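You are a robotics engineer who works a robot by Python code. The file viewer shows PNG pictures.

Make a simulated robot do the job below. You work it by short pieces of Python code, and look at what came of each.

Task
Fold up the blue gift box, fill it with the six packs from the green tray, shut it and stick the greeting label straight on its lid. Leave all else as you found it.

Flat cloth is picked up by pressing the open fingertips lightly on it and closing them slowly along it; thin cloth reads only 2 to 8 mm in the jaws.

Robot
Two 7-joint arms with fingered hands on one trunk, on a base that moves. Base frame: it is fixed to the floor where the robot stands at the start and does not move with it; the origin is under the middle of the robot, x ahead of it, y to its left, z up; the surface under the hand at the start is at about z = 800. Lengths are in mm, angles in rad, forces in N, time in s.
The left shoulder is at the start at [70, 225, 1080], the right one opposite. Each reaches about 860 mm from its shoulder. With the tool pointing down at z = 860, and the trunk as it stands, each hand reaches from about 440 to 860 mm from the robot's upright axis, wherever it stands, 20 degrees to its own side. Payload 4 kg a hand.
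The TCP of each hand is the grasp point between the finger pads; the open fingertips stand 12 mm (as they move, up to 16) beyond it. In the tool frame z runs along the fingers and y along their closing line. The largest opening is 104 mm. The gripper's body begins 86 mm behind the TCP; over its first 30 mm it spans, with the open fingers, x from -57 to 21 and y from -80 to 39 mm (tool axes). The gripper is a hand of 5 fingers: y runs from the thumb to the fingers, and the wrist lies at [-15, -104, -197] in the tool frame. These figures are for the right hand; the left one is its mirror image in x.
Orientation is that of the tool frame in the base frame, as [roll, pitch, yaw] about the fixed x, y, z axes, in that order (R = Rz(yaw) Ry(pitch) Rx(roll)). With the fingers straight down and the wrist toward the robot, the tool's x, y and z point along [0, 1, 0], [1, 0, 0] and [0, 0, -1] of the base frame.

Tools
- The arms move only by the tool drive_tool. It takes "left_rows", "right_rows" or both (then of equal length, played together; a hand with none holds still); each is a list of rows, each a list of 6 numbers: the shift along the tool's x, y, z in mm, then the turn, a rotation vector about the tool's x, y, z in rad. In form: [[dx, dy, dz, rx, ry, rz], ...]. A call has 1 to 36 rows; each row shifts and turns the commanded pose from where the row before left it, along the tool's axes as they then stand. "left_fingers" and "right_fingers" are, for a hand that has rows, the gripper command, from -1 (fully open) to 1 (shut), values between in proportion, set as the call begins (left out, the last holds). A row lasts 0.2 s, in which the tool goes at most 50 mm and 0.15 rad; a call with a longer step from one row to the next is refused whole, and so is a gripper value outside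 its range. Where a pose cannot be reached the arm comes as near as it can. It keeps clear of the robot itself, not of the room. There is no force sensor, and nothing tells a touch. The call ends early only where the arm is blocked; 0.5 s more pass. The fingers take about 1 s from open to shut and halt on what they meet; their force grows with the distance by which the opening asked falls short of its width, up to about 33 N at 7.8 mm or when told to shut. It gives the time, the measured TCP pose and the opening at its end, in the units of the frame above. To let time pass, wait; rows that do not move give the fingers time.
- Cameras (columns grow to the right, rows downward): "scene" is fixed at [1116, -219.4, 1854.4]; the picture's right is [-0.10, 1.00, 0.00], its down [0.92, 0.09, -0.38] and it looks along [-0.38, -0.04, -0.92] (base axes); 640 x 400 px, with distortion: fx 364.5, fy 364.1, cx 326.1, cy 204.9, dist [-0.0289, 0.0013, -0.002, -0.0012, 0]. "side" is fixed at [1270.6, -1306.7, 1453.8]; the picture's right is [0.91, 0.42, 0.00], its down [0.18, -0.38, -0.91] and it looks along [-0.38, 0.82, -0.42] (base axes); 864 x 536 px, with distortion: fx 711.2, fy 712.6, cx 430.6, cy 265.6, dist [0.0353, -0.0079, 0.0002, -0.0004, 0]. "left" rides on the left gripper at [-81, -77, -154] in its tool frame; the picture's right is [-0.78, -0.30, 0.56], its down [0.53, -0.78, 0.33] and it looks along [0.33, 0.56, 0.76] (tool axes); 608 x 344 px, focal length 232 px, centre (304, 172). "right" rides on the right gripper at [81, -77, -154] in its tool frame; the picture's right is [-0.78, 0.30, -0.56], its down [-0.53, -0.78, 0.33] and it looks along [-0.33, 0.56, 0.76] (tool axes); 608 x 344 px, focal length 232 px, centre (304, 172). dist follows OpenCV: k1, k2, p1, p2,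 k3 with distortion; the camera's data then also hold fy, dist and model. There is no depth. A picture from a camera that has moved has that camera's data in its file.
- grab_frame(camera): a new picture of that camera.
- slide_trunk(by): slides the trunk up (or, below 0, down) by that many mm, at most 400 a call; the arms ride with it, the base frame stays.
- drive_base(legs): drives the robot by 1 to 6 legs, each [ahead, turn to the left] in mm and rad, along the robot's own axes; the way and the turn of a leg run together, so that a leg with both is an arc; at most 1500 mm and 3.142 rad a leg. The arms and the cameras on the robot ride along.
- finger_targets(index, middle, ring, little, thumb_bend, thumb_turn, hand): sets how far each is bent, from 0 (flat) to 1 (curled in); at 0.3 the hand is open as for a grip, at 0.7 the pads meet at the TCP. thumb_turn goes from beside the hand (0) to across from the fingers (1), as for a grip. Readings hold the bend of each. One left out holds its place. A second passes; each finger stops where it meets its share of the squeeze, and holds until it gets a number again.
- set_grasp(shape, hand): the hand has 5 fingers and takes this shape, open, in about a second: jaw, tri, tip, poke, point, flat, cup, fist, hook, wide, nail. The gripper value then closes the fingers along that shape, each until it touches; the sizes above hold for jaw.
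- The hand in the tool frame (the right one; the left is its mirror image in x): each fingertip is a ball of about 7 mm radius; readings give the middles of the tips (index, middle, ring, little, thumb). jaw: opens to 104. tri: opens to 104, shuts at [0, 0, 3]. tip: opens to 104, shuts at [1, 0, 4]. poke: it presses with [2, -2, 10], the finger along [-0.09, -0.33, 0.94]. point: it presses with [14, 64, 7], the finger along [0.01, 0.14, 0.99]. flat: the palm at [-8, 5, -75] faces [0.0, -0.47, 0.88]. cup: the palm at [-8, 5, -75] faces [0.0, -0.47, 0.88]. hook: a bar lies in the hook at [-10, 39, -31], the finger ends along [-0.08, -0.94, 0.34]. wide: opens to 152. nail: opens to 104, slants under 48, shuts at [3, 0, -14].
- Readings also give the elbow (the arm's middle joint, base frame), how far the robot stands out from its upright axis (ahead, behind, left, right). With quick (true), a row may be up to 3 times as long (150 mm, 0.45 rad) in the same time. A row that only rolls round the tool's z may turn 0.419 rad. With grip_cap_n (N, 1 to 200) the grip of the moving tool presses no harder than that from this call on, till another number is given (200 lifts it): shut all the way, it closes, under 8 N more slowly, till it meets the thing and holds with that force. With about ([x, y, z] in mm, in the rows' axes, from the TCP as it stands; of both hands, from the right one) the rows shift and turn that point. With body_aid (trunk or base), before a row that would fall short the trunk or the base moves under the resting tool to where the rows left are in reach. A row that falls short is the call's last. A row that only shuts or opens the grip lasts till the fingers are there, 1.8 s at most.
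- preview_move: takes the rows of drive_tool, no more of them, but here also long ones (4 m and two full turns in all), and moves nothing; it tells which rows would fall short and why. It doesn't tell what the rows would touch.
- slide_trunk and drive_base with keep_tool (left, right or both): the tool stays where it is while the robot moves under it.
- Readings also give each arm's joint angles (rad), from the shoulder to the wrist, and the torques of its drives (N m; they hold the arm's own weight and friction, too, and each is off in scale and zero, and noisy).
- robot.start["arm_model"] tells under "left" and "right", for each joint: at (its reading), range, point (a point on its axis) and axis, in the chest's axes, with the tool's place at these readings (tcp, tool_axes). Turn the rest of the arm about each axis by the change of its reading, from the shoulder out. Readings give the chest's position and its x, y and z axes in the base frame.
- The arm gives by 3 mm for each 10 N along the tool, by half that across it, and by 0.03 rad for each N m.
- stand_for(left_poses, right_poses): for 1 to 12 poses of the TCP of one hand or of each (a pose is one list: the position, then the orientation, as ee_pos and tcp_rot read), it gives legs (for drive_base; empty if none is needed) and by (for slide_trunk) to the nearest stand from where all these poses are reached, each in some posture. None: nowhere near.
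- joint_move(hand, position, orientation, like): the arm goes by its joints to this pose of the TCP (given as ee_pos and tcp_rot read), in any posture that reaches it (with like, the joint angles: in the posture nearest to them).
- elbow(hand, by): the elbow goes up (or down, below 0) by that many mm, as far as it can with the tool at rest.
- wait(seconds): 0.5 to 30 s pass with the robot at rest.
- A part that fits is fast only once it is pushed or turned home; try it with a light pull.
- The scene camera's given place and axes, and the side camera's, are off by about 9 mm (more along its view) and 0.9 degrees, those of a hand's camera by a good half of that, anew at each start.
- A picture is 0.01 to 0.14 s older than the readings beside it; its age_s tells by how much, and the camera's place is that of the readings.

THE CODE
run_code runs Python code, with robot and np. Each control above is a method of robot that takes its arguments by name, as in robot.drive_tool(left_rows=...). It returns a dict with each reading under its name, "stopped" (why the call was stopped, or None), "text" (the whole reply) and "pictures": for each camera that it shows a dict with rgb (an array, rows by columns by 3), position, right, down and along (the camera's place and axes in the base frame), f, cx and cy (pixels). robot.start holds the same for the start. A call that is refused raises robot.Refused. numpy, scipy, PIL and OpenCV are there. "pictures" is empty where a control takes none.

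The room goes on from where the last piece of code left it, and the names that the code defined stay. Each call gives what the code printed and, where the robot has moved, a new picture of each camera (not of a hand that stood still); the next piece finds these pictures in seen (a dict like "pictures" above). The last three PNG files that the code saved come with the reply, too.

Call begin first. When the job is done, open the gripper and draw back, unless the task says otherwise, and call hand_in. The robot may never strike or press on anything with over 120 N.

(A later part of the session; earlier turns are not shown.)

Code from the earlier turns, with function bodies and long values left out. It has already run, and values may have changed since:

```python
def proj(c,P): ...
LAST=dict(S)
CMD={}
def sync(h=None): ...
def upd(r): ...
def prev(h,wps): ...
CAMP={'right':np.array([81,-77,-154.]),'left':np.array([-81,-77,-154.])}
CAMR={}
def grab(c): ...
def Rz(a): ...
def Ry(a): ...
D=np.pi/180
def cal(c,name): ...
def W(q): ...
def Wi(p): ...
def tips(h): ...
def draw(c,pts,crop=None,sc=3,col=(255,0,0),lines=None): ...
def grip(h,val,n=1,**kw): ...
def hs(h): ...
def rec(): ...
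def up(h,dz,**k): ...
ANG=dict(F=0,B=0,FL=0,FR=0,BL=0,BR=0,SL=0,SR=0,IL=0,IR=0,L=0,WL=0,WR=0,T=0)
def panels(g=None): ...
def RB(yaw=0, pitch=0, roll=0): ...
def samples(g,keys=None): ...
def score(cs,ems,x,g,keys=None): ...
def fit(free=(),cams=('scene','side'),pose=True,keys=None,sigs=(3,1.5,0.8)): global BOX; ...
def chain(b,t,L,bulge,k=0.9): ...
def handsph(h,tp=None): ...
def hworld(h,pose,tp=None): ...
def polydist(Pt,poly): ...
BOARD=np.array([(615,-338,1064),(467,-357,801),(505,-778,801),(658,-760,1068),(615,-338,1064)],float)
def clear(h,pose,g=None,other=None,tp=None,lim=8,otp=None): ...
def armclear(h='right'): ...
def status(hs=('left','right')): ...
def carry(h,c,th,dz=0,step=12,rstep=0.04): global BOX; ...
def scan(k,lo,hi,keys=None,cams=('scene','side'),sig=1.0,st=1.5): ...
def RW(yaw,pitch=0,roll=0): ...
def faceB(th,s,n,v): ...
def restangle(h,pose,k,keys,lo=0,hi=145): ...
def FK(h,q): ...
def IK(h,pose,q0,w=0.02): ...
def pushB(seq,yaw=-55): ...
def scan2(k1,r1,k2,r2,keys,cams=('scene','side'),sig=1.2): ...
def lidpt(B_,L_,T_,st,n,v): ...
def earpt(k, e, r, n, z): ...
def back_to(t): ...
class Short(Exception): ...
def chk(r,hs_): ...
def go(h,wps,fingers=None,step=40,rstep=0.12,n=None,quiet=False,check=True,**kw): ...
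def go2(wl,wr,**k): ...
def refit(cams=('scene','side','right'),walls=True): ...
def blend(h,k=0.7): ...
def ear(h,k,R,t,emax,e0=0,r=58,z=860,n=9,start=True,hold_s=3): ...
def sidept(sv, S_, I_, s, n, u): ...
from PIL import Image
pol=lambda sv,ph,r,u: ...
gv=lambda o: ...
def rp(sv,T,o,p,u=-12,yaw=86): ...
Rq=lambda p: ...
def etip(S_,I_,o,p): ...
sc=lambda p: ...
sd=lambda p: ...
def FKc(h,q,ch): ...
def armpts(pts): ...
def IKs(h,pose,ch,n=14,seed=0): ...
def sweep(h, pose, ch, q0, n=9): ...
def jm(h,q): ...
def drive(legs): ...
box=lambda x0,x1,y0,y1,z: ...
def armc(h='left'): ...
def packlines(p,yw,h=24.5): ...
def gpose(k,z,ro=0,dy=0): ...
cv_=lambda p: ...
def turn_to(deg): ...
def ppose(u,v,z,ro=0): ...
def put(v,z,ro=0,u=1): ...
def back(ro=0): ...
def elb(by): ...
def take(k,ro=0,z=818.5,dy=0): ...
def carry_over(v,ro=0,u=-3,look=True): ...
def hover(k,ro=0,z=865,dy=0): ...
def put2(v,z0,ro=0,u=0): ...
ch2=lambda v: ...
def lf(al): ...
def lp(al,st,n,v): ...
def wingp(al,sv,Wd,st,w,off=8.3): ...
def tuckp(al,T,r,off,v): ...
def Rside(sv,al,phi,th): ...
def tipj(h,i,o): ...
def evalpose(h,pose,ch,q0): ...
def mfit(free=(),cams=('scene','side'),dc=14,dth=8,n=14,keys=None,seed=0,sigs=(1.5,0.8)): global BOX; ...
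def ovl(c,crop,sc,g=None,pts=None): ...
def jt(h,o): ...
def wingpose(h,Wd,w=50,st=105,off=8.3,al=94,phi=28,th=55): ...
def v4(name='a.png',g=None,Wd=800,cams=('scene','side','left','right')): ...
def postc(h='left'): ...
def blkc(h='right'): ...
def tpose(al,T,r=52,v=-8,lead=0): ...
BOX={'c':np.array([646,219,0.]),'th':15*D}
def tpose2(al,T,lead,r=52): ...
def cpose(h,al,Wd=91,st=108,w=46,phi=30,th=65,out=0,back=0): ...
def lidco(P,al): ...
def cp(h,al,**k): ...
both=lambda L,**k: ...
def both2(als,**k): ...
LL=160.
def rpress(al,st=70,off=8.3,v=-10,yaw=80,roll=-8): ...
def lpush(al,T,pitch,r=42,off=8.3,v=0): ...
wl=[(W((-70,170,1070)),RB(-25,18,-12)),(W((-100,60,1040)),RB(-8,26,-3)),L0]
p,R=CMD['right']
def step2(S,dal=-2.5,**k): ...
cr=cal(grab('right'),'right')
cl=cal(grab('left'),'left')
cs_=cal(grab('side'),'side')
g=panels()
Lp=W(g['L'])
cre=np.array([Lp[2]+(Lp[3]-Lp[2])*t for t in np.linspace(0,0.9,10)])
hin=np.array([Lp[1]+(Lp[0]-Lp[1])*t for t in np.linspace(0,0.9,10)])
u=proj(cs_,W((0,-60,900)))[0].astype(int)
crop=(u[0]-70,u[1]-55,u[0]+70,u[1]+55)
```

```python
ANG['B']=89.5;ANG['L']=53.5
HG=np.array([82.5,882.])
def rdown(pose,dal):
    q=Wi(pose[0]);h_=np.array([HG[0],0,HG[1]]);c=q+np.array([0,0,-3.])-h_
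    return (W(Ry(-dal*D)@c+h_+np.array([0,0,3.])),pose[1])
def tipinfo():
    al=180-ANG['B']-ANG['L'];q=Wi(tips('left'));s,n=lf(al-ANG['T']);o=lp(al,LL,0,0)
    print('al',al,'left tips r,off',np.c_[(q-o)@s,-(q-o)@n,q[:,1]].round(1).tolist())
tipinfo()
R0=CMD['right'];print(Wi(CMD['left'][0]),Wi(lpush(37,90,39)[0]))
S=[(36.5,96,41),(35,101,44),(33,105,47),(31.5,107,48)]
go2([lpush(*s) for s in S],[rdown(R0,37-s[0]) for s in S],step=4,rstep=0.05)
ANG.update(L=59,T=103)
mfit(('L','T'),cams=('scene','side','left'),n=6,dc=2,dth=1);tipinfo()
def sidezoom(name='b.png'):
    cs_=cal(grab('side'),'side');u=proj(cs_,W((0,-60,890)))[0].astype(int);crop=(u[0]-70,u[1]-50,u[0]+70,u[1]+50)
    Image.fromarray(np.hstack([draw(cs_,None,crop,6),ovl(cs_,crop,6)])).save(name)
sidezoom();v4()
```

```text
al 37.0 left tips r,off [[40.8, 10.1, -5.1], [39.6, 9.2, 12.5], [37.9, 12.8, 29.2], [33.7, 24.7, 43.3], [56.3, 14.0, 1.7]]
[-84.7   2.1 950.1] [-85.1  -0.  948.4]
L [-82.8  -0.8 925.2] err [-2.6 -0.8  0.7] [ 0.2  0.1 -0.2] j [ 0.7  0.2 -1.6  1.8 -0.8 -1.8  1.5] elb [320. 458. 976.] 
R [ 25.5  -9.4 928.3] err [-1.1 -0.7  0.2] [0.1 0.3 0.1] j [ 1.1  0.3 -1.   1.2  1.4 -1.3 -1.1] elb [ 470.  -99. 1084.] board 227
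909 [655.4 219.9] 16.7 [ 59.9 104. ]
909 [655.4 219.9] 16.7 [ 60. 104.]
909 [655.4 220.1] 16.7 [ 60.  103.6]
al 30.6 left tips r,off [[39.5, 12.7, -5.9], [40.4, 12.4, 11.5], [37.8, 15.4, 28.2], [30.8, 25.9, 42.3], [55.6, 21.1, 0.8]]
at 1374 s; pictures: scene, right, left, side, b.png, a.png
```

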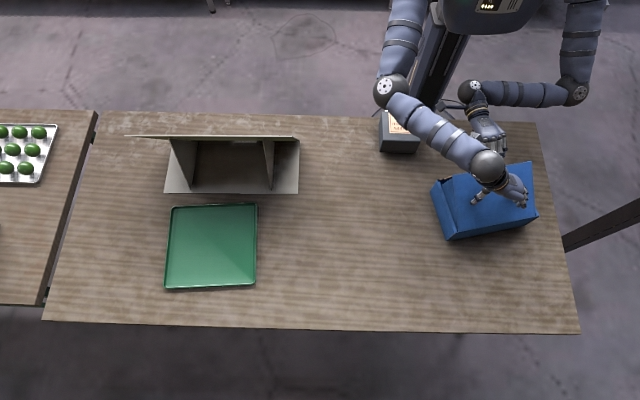

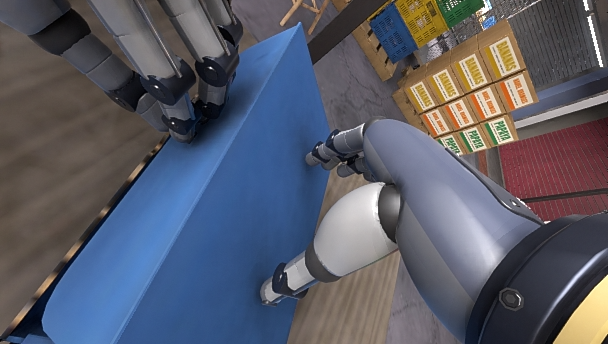

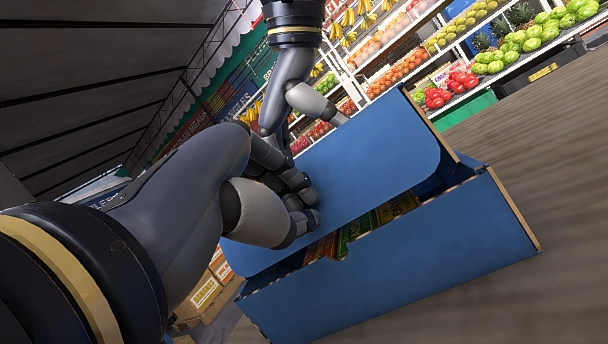

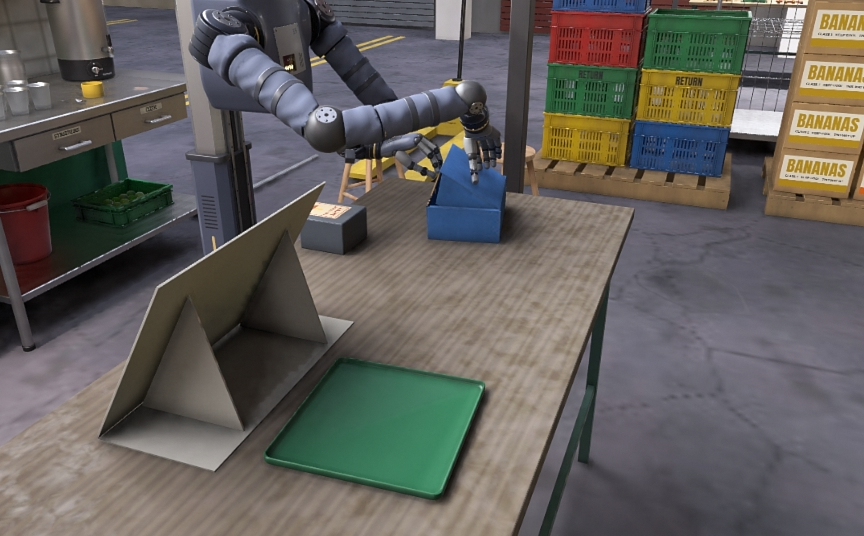

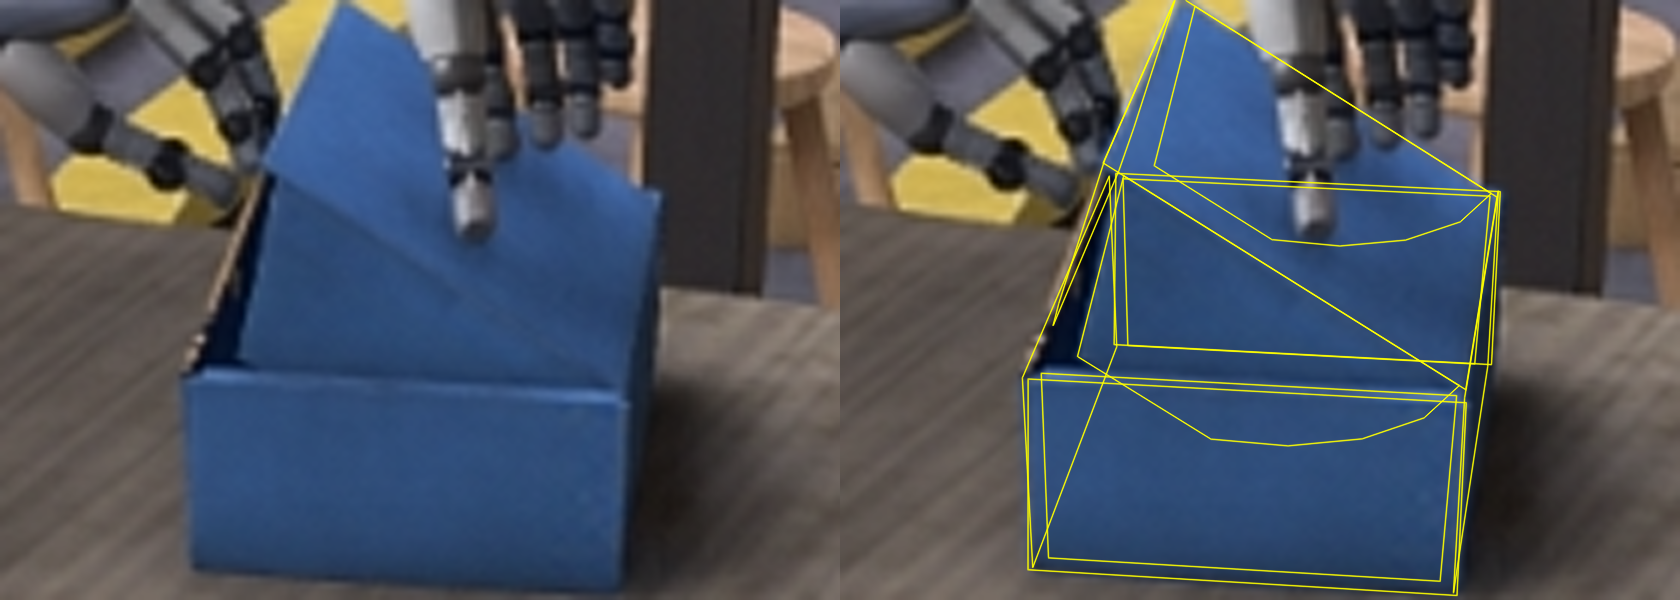

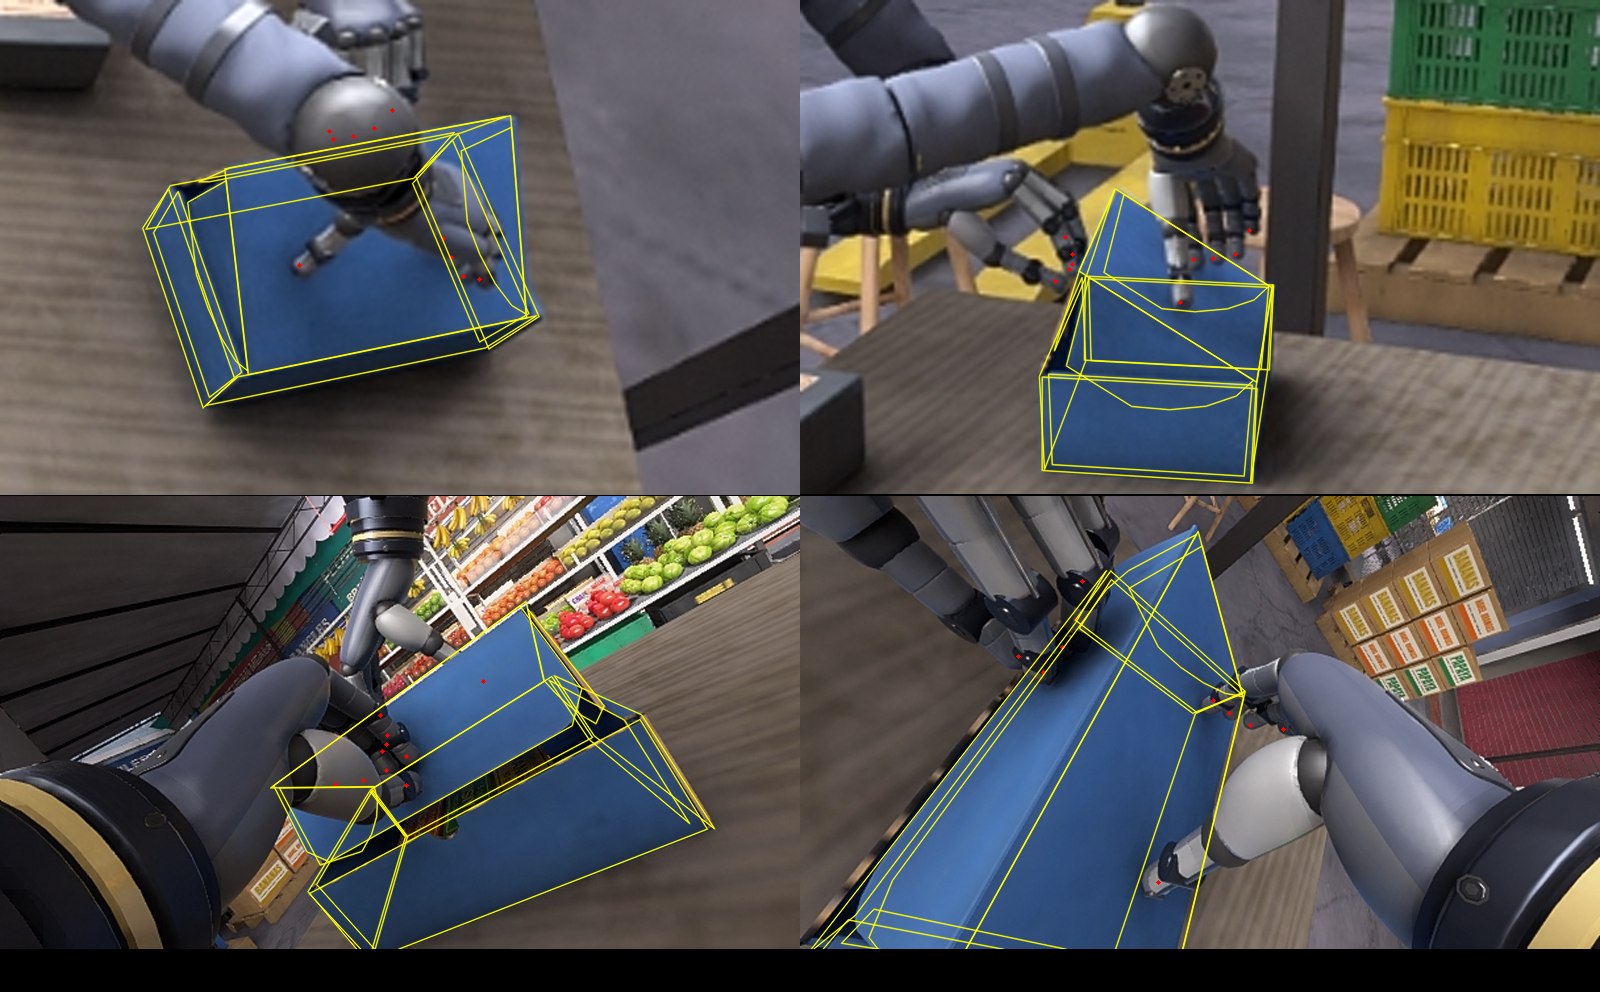

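```python
L0_=CMD['left'];R0=CMD['right']
def ldown(pose,dal,push=0):
    p,R=rdown(pose,dal);return (p+Rz(BOX['th'])@np.array([push,0,0]),R)
go2([ldown(L0_,d,ps) for d,ps in ((1,1.5),(3,2),(5.5,2),(8.5,1.5))],[rdown(R0,d) for d in (1,3,5.5,8.5)],step=4)
ANG.update(L=68,T=103)
mfit(('L','T'),cams=('scene','side','left'),n=6,dc=2,dth=1);tipinfo()
sidezoom()
```

```text
L [-89.5   0.  899. ] err [-2.2 -0.9 -0.3] [ 0.3  0.1 -0. ] j [ 0.7  0.2 -1.6  1.8 -0.8 -1.7  1.6] elb [309. 455. 974.] 
R [ 13.8 -10.4 921.4] err [-2.4 -1.3  2.7] [ 0.3  0.2 -0.4] j [ 1.   0.3 -1.   1.2  1.4 -1.3 -1.1] elb [ 464. -103. 1075.] board 225
858 [656.7 221. ] 17.1 [69.6 99.8]
858 [656.7 221. ] 17.1 [69.6 99.7]
858 [656.6 221. ] 17.2 [ 69.6 100. ]
al 20.900000000000006 left tips r,off [[37.9, 8.0, -6.7], [39.3, 8.0, 9.7], [36.3, 10.5, 28.0], [28.3, 20.2, 42.1], [53.5, 18.0, 0.7]]
at 1377 s; pictures: scene, right, left, side, b.png
```

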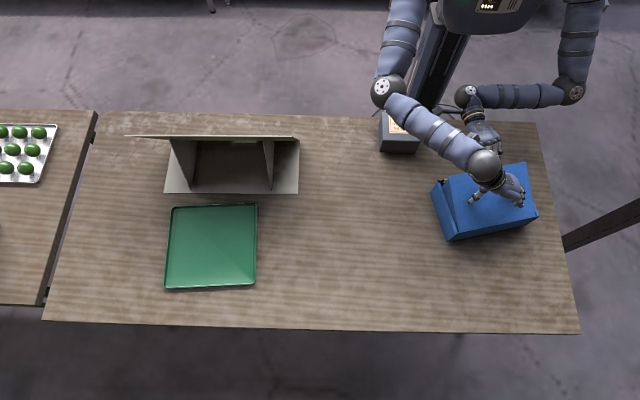

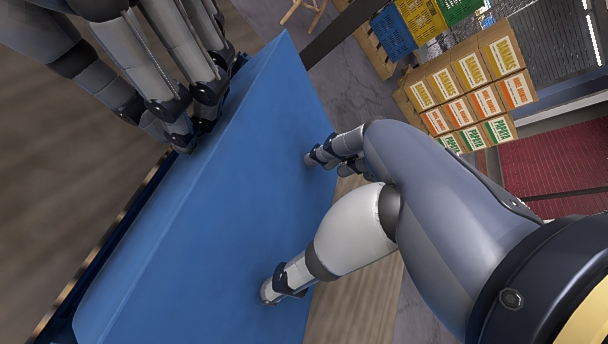

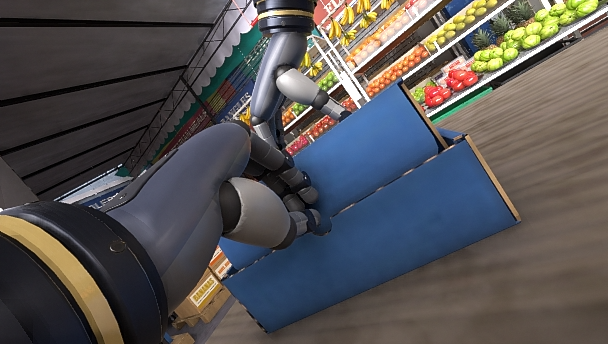

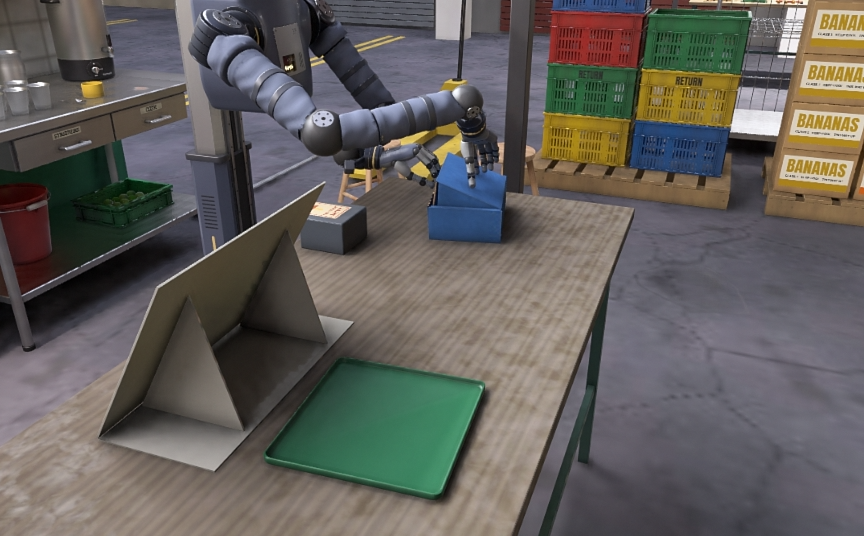

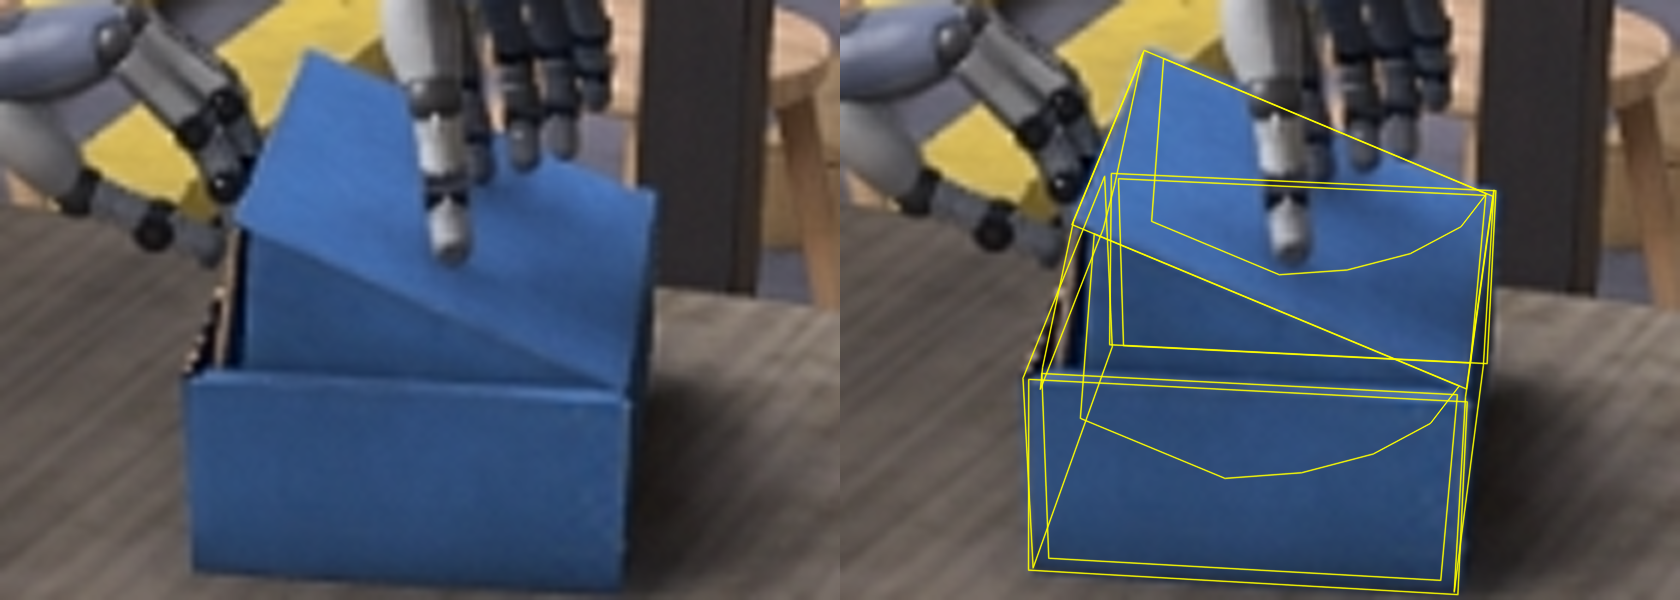

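```python
p,R=CMD['left'];e=Rz(BOX['th'])
go('left',[(p+e@np.array([-14,0,3.]),R),(p+e@np.array([-30,0,25.]),R)],step=8)
R0=CMD['right']
go('right',[rdown(R0,d) for d in (4,8,12,15)],step=3)
ANG.update(L=84,T=93)
mfit(('L',),cams=('scene','side','left'),n=4,dc=2,dth=1);print(180-ANG['B']-ANG['L'])
sidezoom()
```

```text
L [-118.8   -1.1  924. ] err [ 0.  -2.1 -0.3] [ 0.1  0.1 -0.2] j [ 0.6  0.1 -1.5  1.9 -0.9 -1.7  1.4] elb [284. 446. 952.] 
R [  7.3 -10.7 901.8] err [-0.8 -0.8  1.8] [ 0.3  0.4 -0.1] j [ 1.   0.3 -1.   1.2  1.4 -1.3 -1.1] elb [ 460. -111. 1065.] board 218
950 [657.4 221.7] 17.1 [84.5]
950 [657.4 221.6] 17.2 [84.6]
950 [657.4 221.5] 17.1 [84.5]
6.0
at 1380 s; pictures: scene, right, left, side, b.png
```

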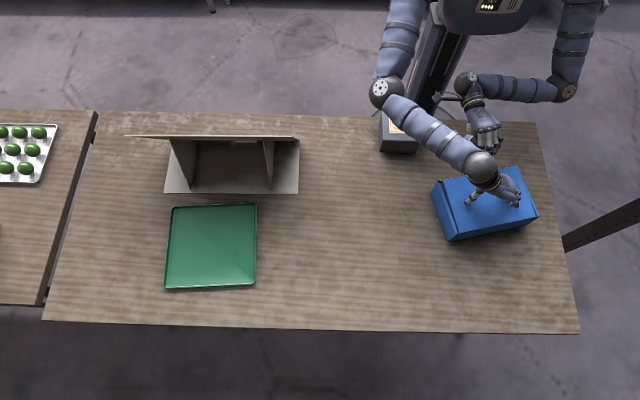

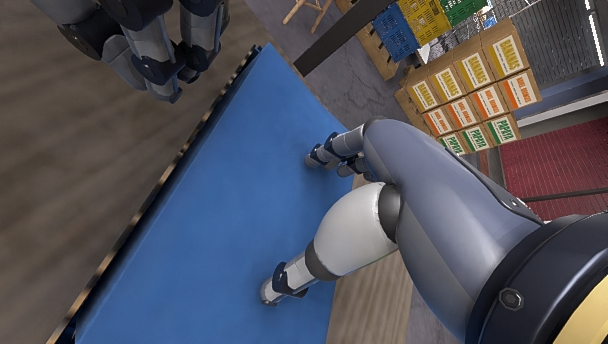

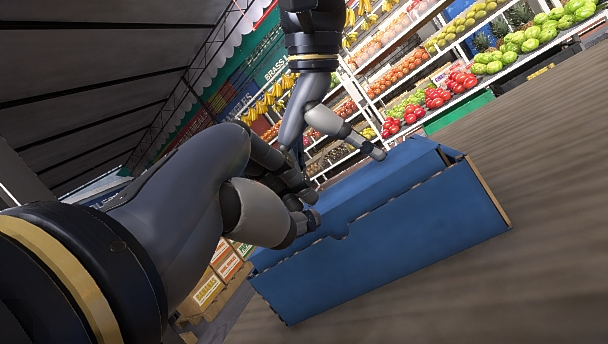

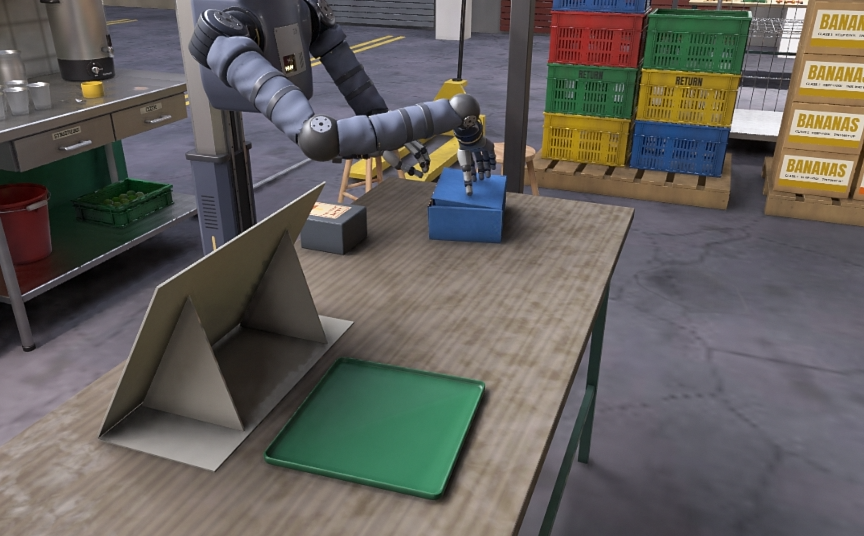

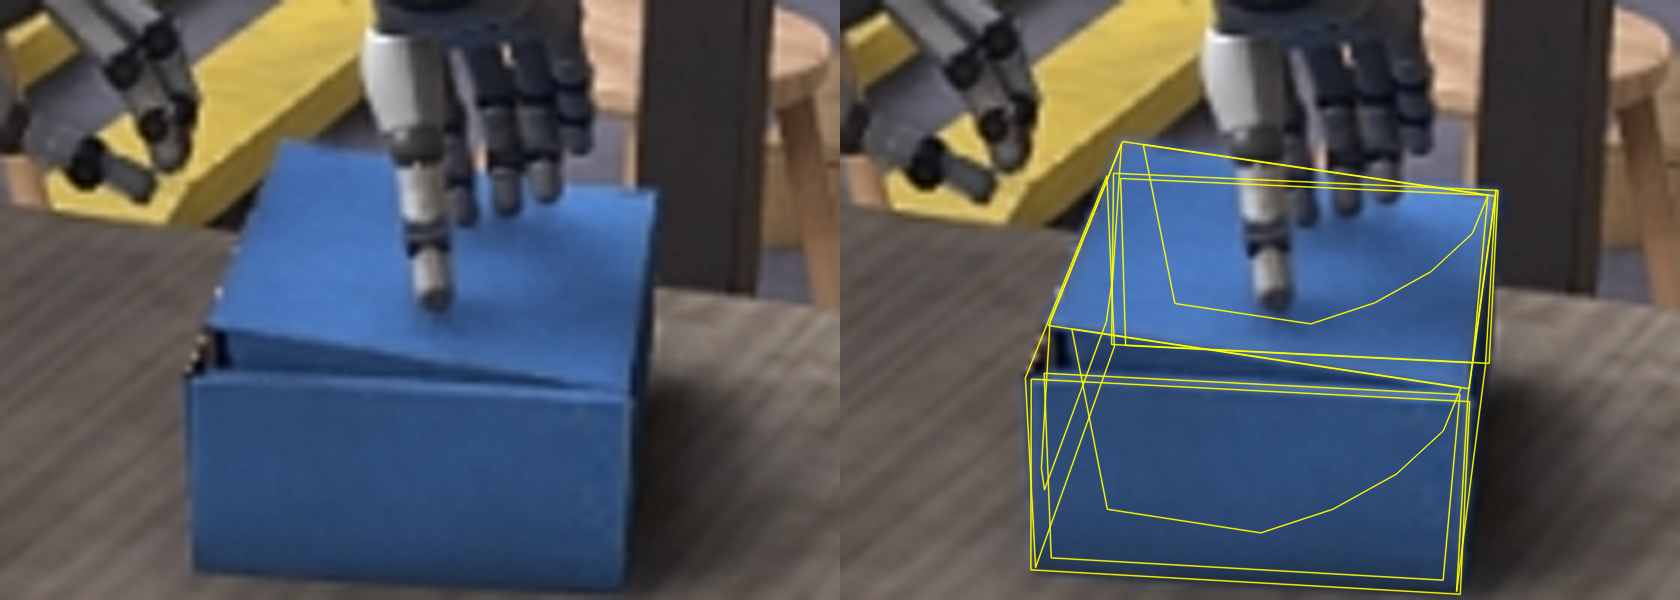

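```python
R0=CMD['right']
for d in (3,5.5,7.5):
    go('right',[rdown(R0,d)],step=2)
ANG.update(L=90.5,T=88)
mfit(('L',),cams=('scene','side','left'),n=3,dc=1,dth=.5);print(180-ANG['B']-ANG['L'],Wi(tips('right')).round(1).tolist())
sidezoom()
```

```text
R [  3.8 -10.9 896.4] err [-2.7 -0.5  0.4] [ 0.3  0.4 -0.1] j [ 1.   0.3 -1.   1.2  1.4 -1.2 -1.1] elb [ 459. -110. 1061.] board 218
R [  4.6 -10.4 893.6] err [-1.5 -0.   0.9] [ 0.3  0.4 -0. ] j [ 1.   0.3 -1.   1.2  1.4 -1.2 -1.1] elb [ 458. -110. 1062.] board 219
R [  3.1  -9.8 890.3] err [-2.8  0.5  0.3] [0.3 0.4 0.1] j [ 1.   0.3 -1.   1.2  1.4 -1.2 -1.1] elb [ 461. -110. 1062.] board 218
996 [657.4 221. ] 17.6 [91.7]
996 [657.4 221. ] 17.6 [91.8]
996 [657.4 220.9] 17.4 [91.7]
-1.2000000000000028 [[1.6, 41.5, 885.0], [18.0, 49.3, 889.1], [36.0, 47.4, 892.9], [46.9, 45.0, 915.9], [-0.7, -68.8, 889.1]]
at 1383 s; pictures: scene, right, side, b.png
```

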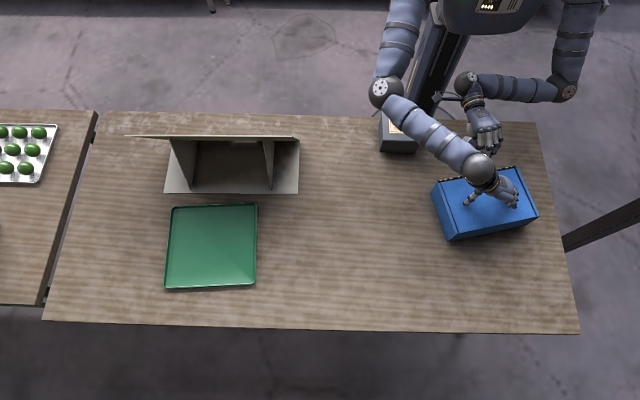

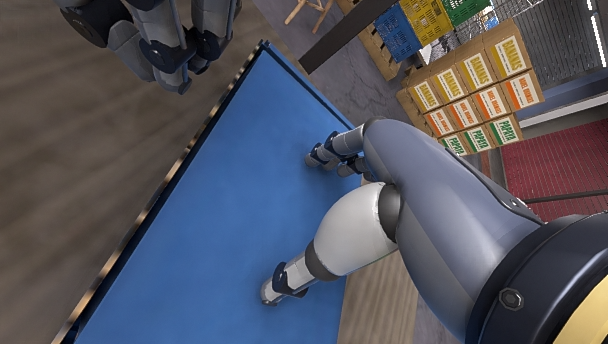

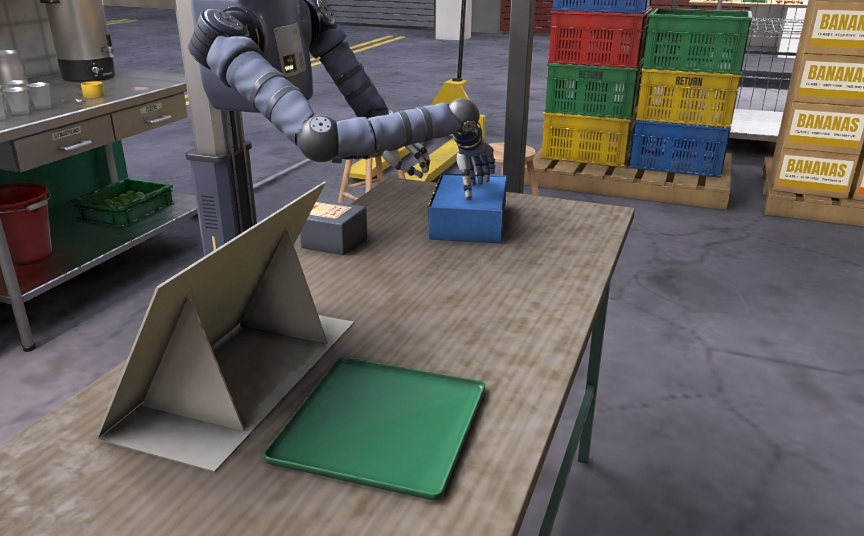

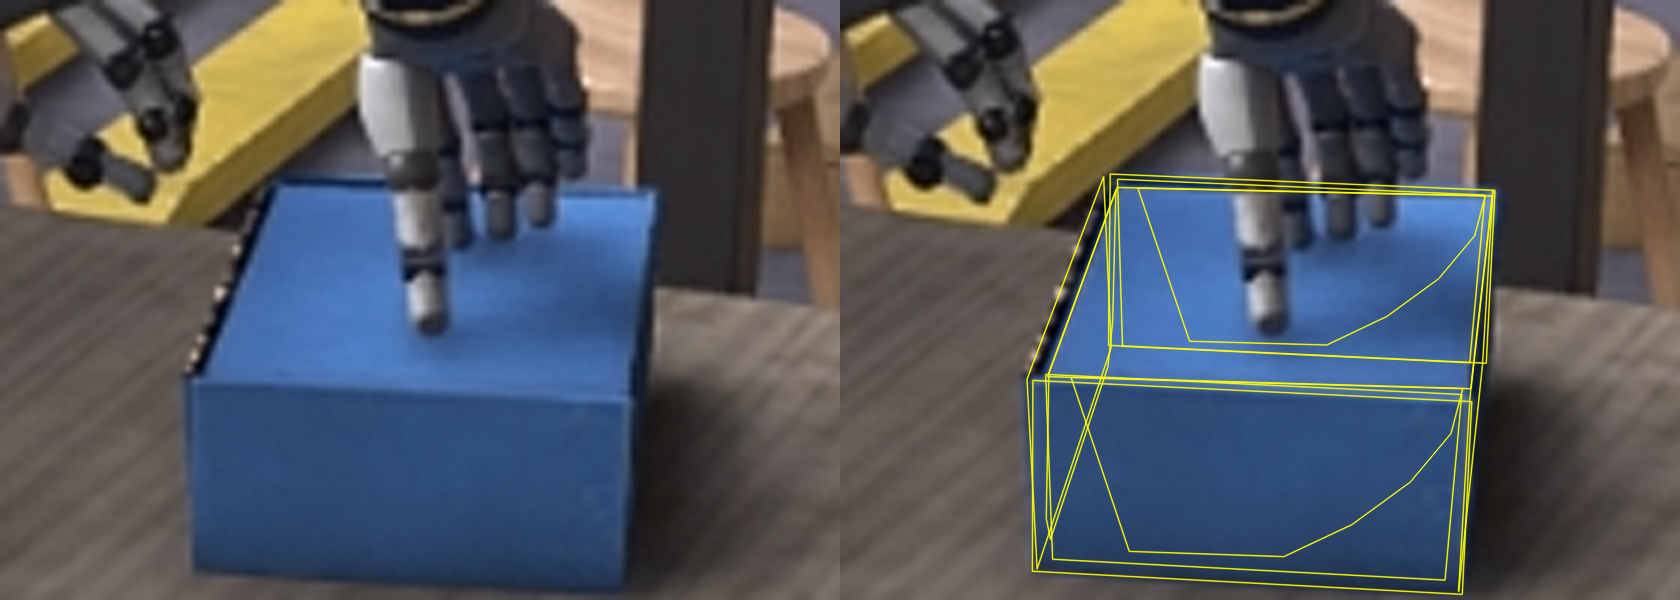

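```python
upd(robot.wait(seconds=20))
up('right',12,step=3);up('right',90,step=30)
upd(robot.wait(seconds=5))
mfit(('L',),cams=('scene','side','left','right'),n=3,dc=1,dth=.5);print(180-ANG['B']-ANG['L'])
sidezoom()
```

```text
R [  5.4  -8.8 901.6] err [-0.7  1.  -0.4] [-0.   0.3 -0. ] j [ 1.   0.4 -1.   1.3  1.4 -1.2 -1.1] elb [ 463. -112. 1068.] board 216
R [  4.9  -8.3 993.4] err [-1.1  1.5  1.4] [-0.1  0.2 -0. ] j [ 1.1  0.4 -0.9  1.3  1.5 -1.4 -0.9] elb [ 477. -115. 1105.] board 215
1274 [656.6 221.9] 17.1 [91.8]
1274 [656.5 222. ] 17.2 [91.7]
1271 [656.5 221.8] 17.0 [91.6]
-1.2999999999999972
at 1410 s; pictures: scene, right, side, b.png
```

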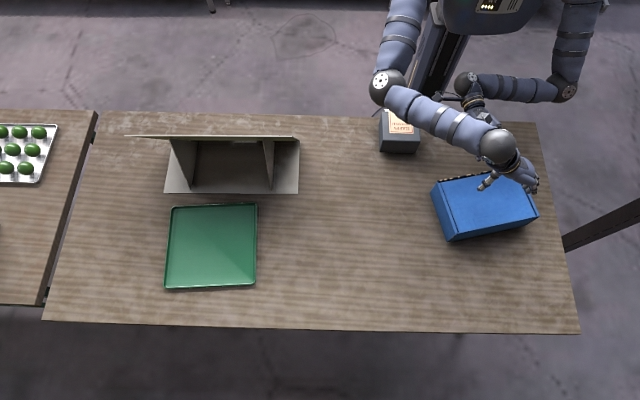

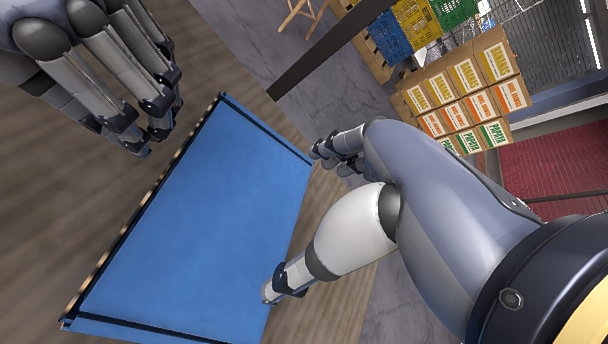

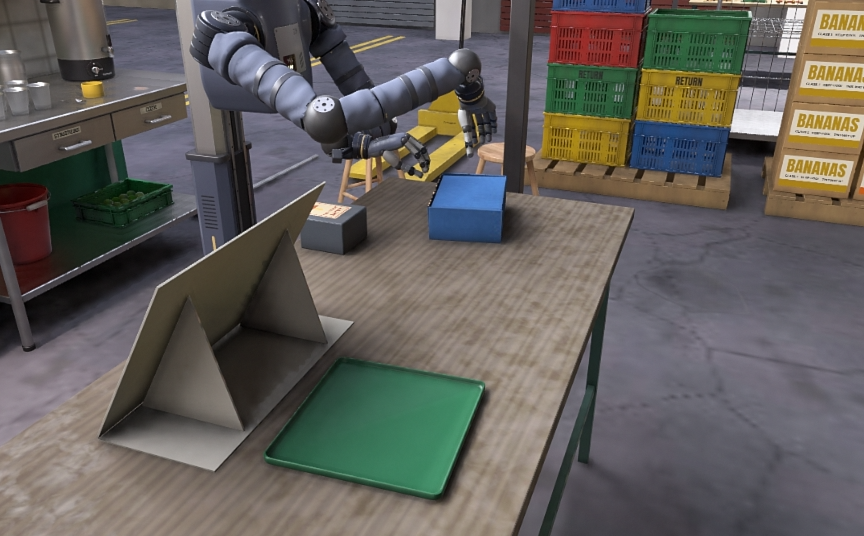

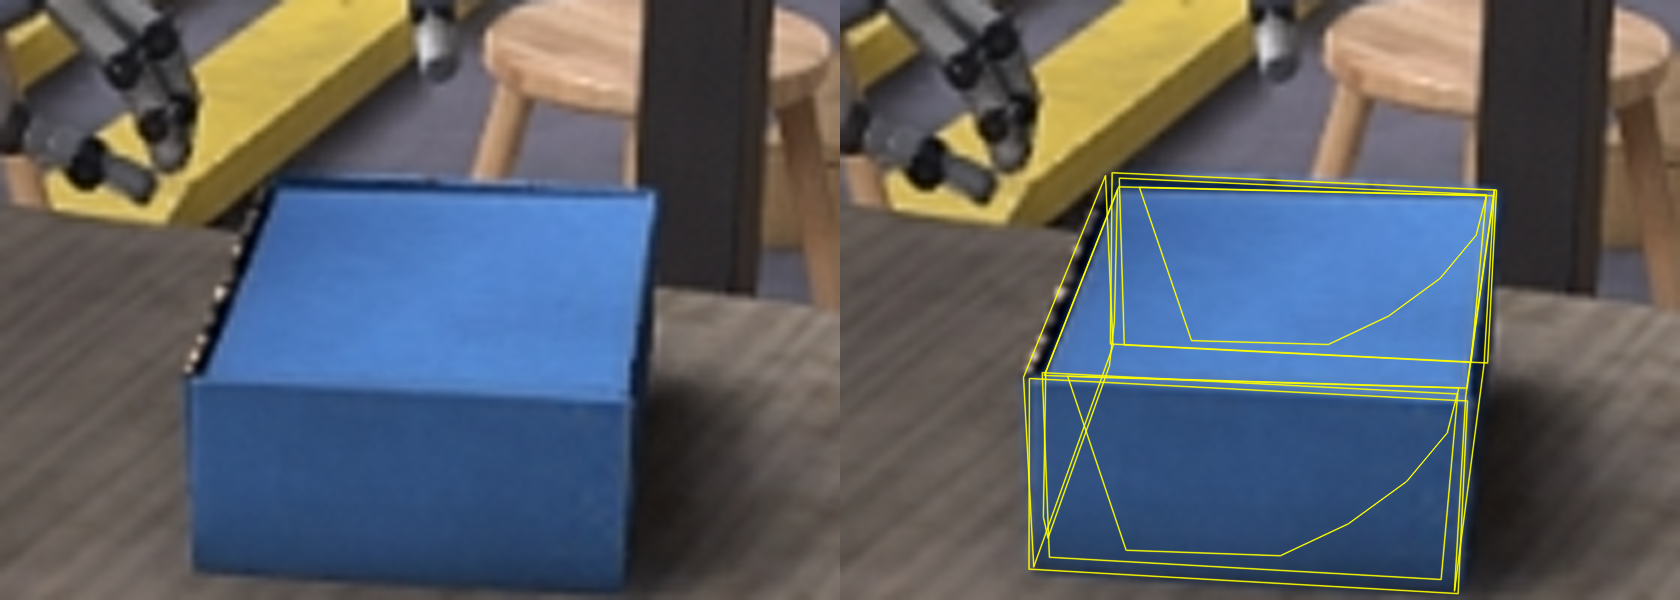

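```python
wl=[(W((-110,60,960)),RB(-5,45,-5)),(W((-70,200,1010)),RB(-15,32,-25))]
prev('left',wl)
go('left',wl,step=30)
elb(150);sync('left');status(['left'])
cam=np.array([390,-150,1080.])
for up_ in ((0,0,1),):
    ps=(np.array([520,-130,1010.]),RW(25,15))
    c=ps[0]+ps[1]@CAMP['right'];print(c.round(),(ps[1]@CAMR['right'].T)[:,2].round(2))
print(CAMP,CAMR)
```

```text
every row is in reach
left fingertips at the last pose, as now bent (base frame): [[540.0, 384.0, 1014.0], [543.0, 400.0, 1008.0], [545.0, 417.0, 1004.0], [542.0, 435.0, 1010.0], [525.0, 390.0, 1003.0]]
L [ -70.1  198.2 1009.9] err [-0.1 -1.8 -0.1] [0.4 0.2 0. ] j [ 0.8  1.3 -1.2  2.4 -0.1 -0.6  1.8] elb [ 148.  713. 1156.] 
elbow [205.1, 709.0, 1260.5] 813
L [ -69.8  198.6 1009.7] err [0. 0. 0.] [0. 0. 0.] j [ 1.9  1.2 -2.5  2.4 -0.5 -0.7  2.4] elb [ 205.  709. 1260.] 
[ 382. -105. 1139.] [ 0.8  0.  -0.6]
{'right': array([  81.,  -77., -154.]), 'left': array([ -81.,  -77., -154.])} {'left': array([[-0.8, -0.3,  0.6],
       [ 0.5, -0.8,  0.3],
       [ 0.3,  0.6,  0.8]]), 'right': array([[-0.8,  0.3, -0.6],
       [-0.5, -0.8,  0.3],
       [-0.3,  0.6,  0.8]])}
at 1415 s; pictures: scene, left, side
```

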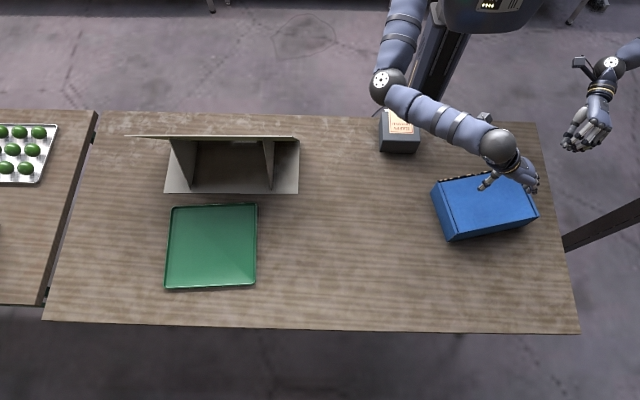

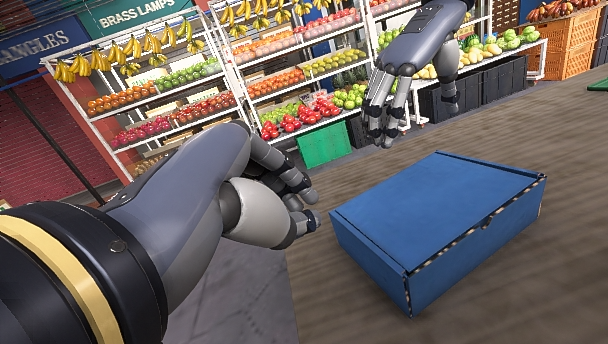

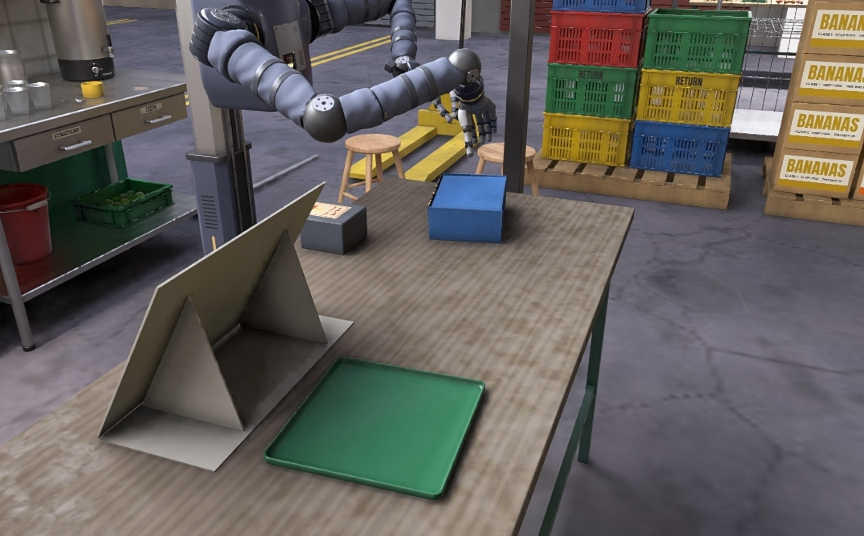

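```python
elb(-100);sync('left')
go('left',[(W((-10,230,1080)),RB(-15,12,-25))],step=30)
go('right',[(W((-20,-110,1080)),RB(45,8,5)),(np.array([640,-60,1130.]),RW(20,10))],step=30)
drive([[0,-LAST['robot x, y, heading'][2]],[-270,0]])
status()
import os;print([f for f in os.listdir('.') if f.endswith('.png')])
```

```text
elbow [150.4, 715.1, 1162.2] 813
L [ -10.   231.1 1080.1] err [-0.   1.1  0.1] [-0.3 -0.  -0. ] j [ 1.4  1.3 -1.4  2.1  1.2 -0.7  1. ] elb [ 185.  714. 1212.] 
R [-100.4 -264.7 1131.9] err [-1.6 -0.1  1.9] [ 0.1  0.  -0.1] j [ 1.   1.2 -0.6  2.1  1.2 -1.4  0.5] elb [ 345. -334. 1162.] board 220
[-192.3, 164.2, -0.004] None
L [-258.5  229.4 1081.7] err [0. 0. 0.] [0. 0. 0.] j [ 1.4  1.3 -1.4  2.1  1.2 -0.7  1. ] elb [  -0.  692. 1207.] 
R [-418.4 -248.1 1132.4] err [0. 0. 0.] [0. 0. 0.] j [ 1.   1.2 -0.6  2.1  1.2 -1.4  0.5] elb [  -3. -363. 1165.] board 458
['a.png', 'c.png', 'b.png']
at 1424 s; pictures: scene, right, left, side
```

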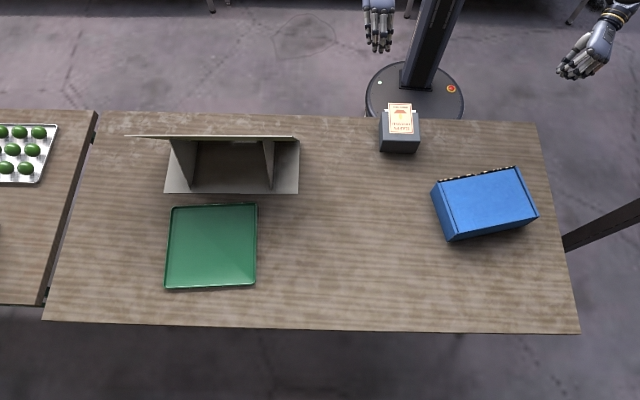

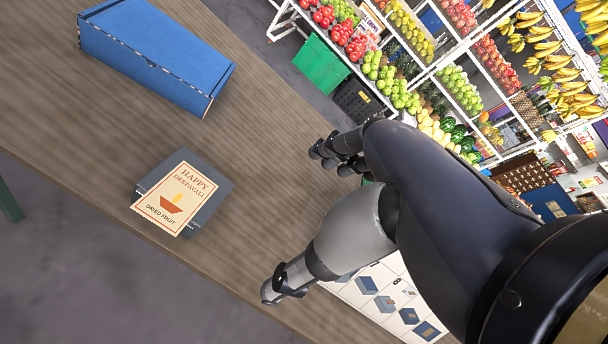

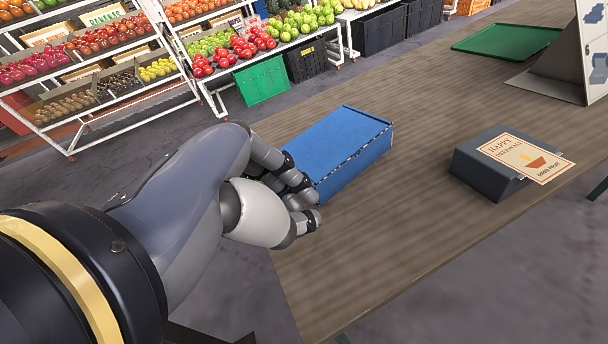

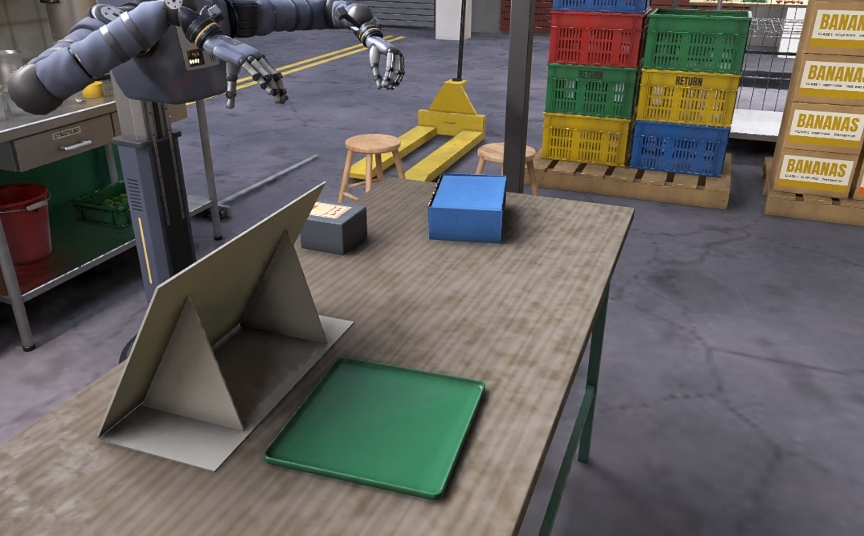

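```python
ps=(np.array([380,-600,1020.]),RW(-28,38))
c=ps[0]+ps[1]@CAMP['right'];print(c.round(),(ps[1]@CAMR['right'].T)[:,2].round(2))
print(clear('right',ps,lim=80))
prev('right',[ps])
```

```text
[ 281. -455. 1094.] [ 0.6 -0.7 -0.3]
{}
every row is in reach
right fingertips at the last pose, as now bent (base frame): [[429.0, -618.0, 1051.0], [421.0, -633.0, 1051.0], [412.0, -647.0, 1053.0], [392.0, -654.0, 1068.0], [342.0, -579.0, 980.0]]
at 1424 s; pictures: scene, side
```

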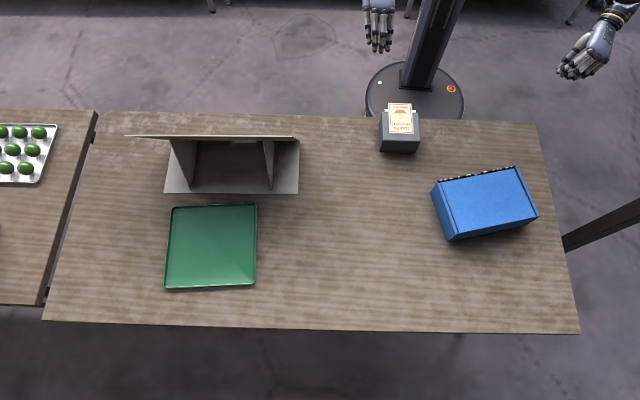

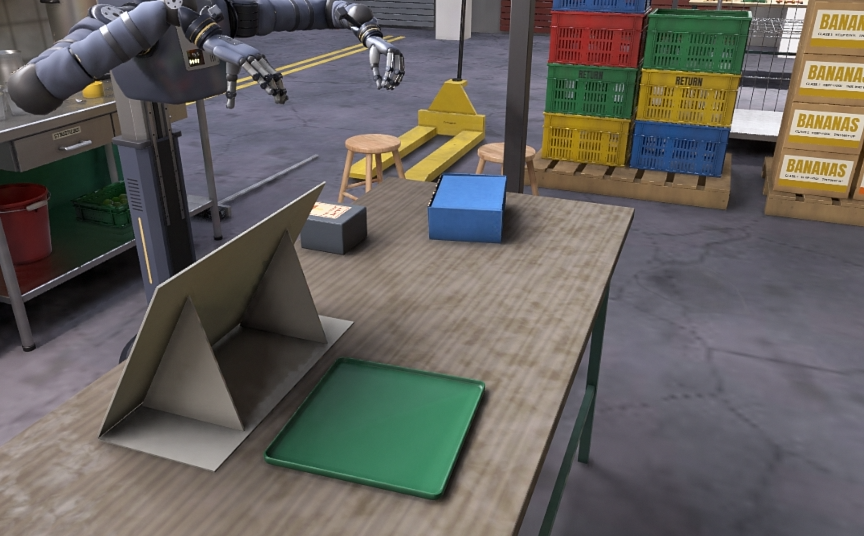

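```python
def campx(h,ps,P):
    c=ps[0]+ps[1]@CAMP[h];A=(ps[1]@CAMR[h].T).T;q=(np.atleast_2d(P)-c)@A.T
    return np.c_[304+232*q[:,0]/q[:,2],172+232*q[:,1]/q[:,2],q[:,2]].round(),c.round()
print(BOARD.round())
tg=np.array([[545,-690,870.],[530,-600,870.]])
for ps in [(np.array([370,-680,960.]),RW(-30,25)),(np.array([360,-680,960.]),RW(-40,20)),(np.array([360,-700,960.]),RW(-45,30))]:
    print(campx('right',ps,tg),clear('right',ps,lim=80));prev('right',[ps])
```

```text
[[ 615. -338. 1064.]
 [ 467. -357.  801.]
 [ 505. -778.  801.]
 [ 658. -760. 1068.]
 [ 615. -338. 1064.]]
(array([[225., 145., 331.],
       [153., 132., 260.]]), array([ 294., -542., 1067.])) {}
right hand would fall short: row 5 (row 5: the arm is stretched; short by 10.0 mm and 0.017 rad; the last pose is in reach with the trunk moved by -50.0 mm; with body_aid the robot looks for a place from which the rows are in reach)
right fingertips at the last pose, as now bent (base frame): [[423.0, -702.0, 980.0], [415.0, -717.0, 979.0], [406.0, -732.0, 982.0], [389.0, -739.0, 999.0], [326.0, -653.0, 932.0]]
(array([[208., 124., 313.],
       [128., 120., 239.]]), array([ 316., -538., 1078.])) {}
every row is in reach
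right fingertips at the last pose, as now bent (base frame): [[410.0, -712.0, 975.0], [399.0, -725.0, 974.0], [388.0, -738.0, 977.0], [371.0, -744.0, 995.0], [320.0, -644.0, 937.0]]
(array([[167., 138., 282.],
       [ 65., 135., 200.]]), array([ 316., -541., 1055.])) {}
every row is in reach
right fingertips at the last pose, as now bent (base frame): [[405.0, -733.0, 985.0], [393.0, -746.0, 984.0], [380.0, -757.0, 986.0], [361.0, -759.0, 1003.0], [326.0, -664.0, 927.0]]
at 1424 s; pictures: scene, side
```

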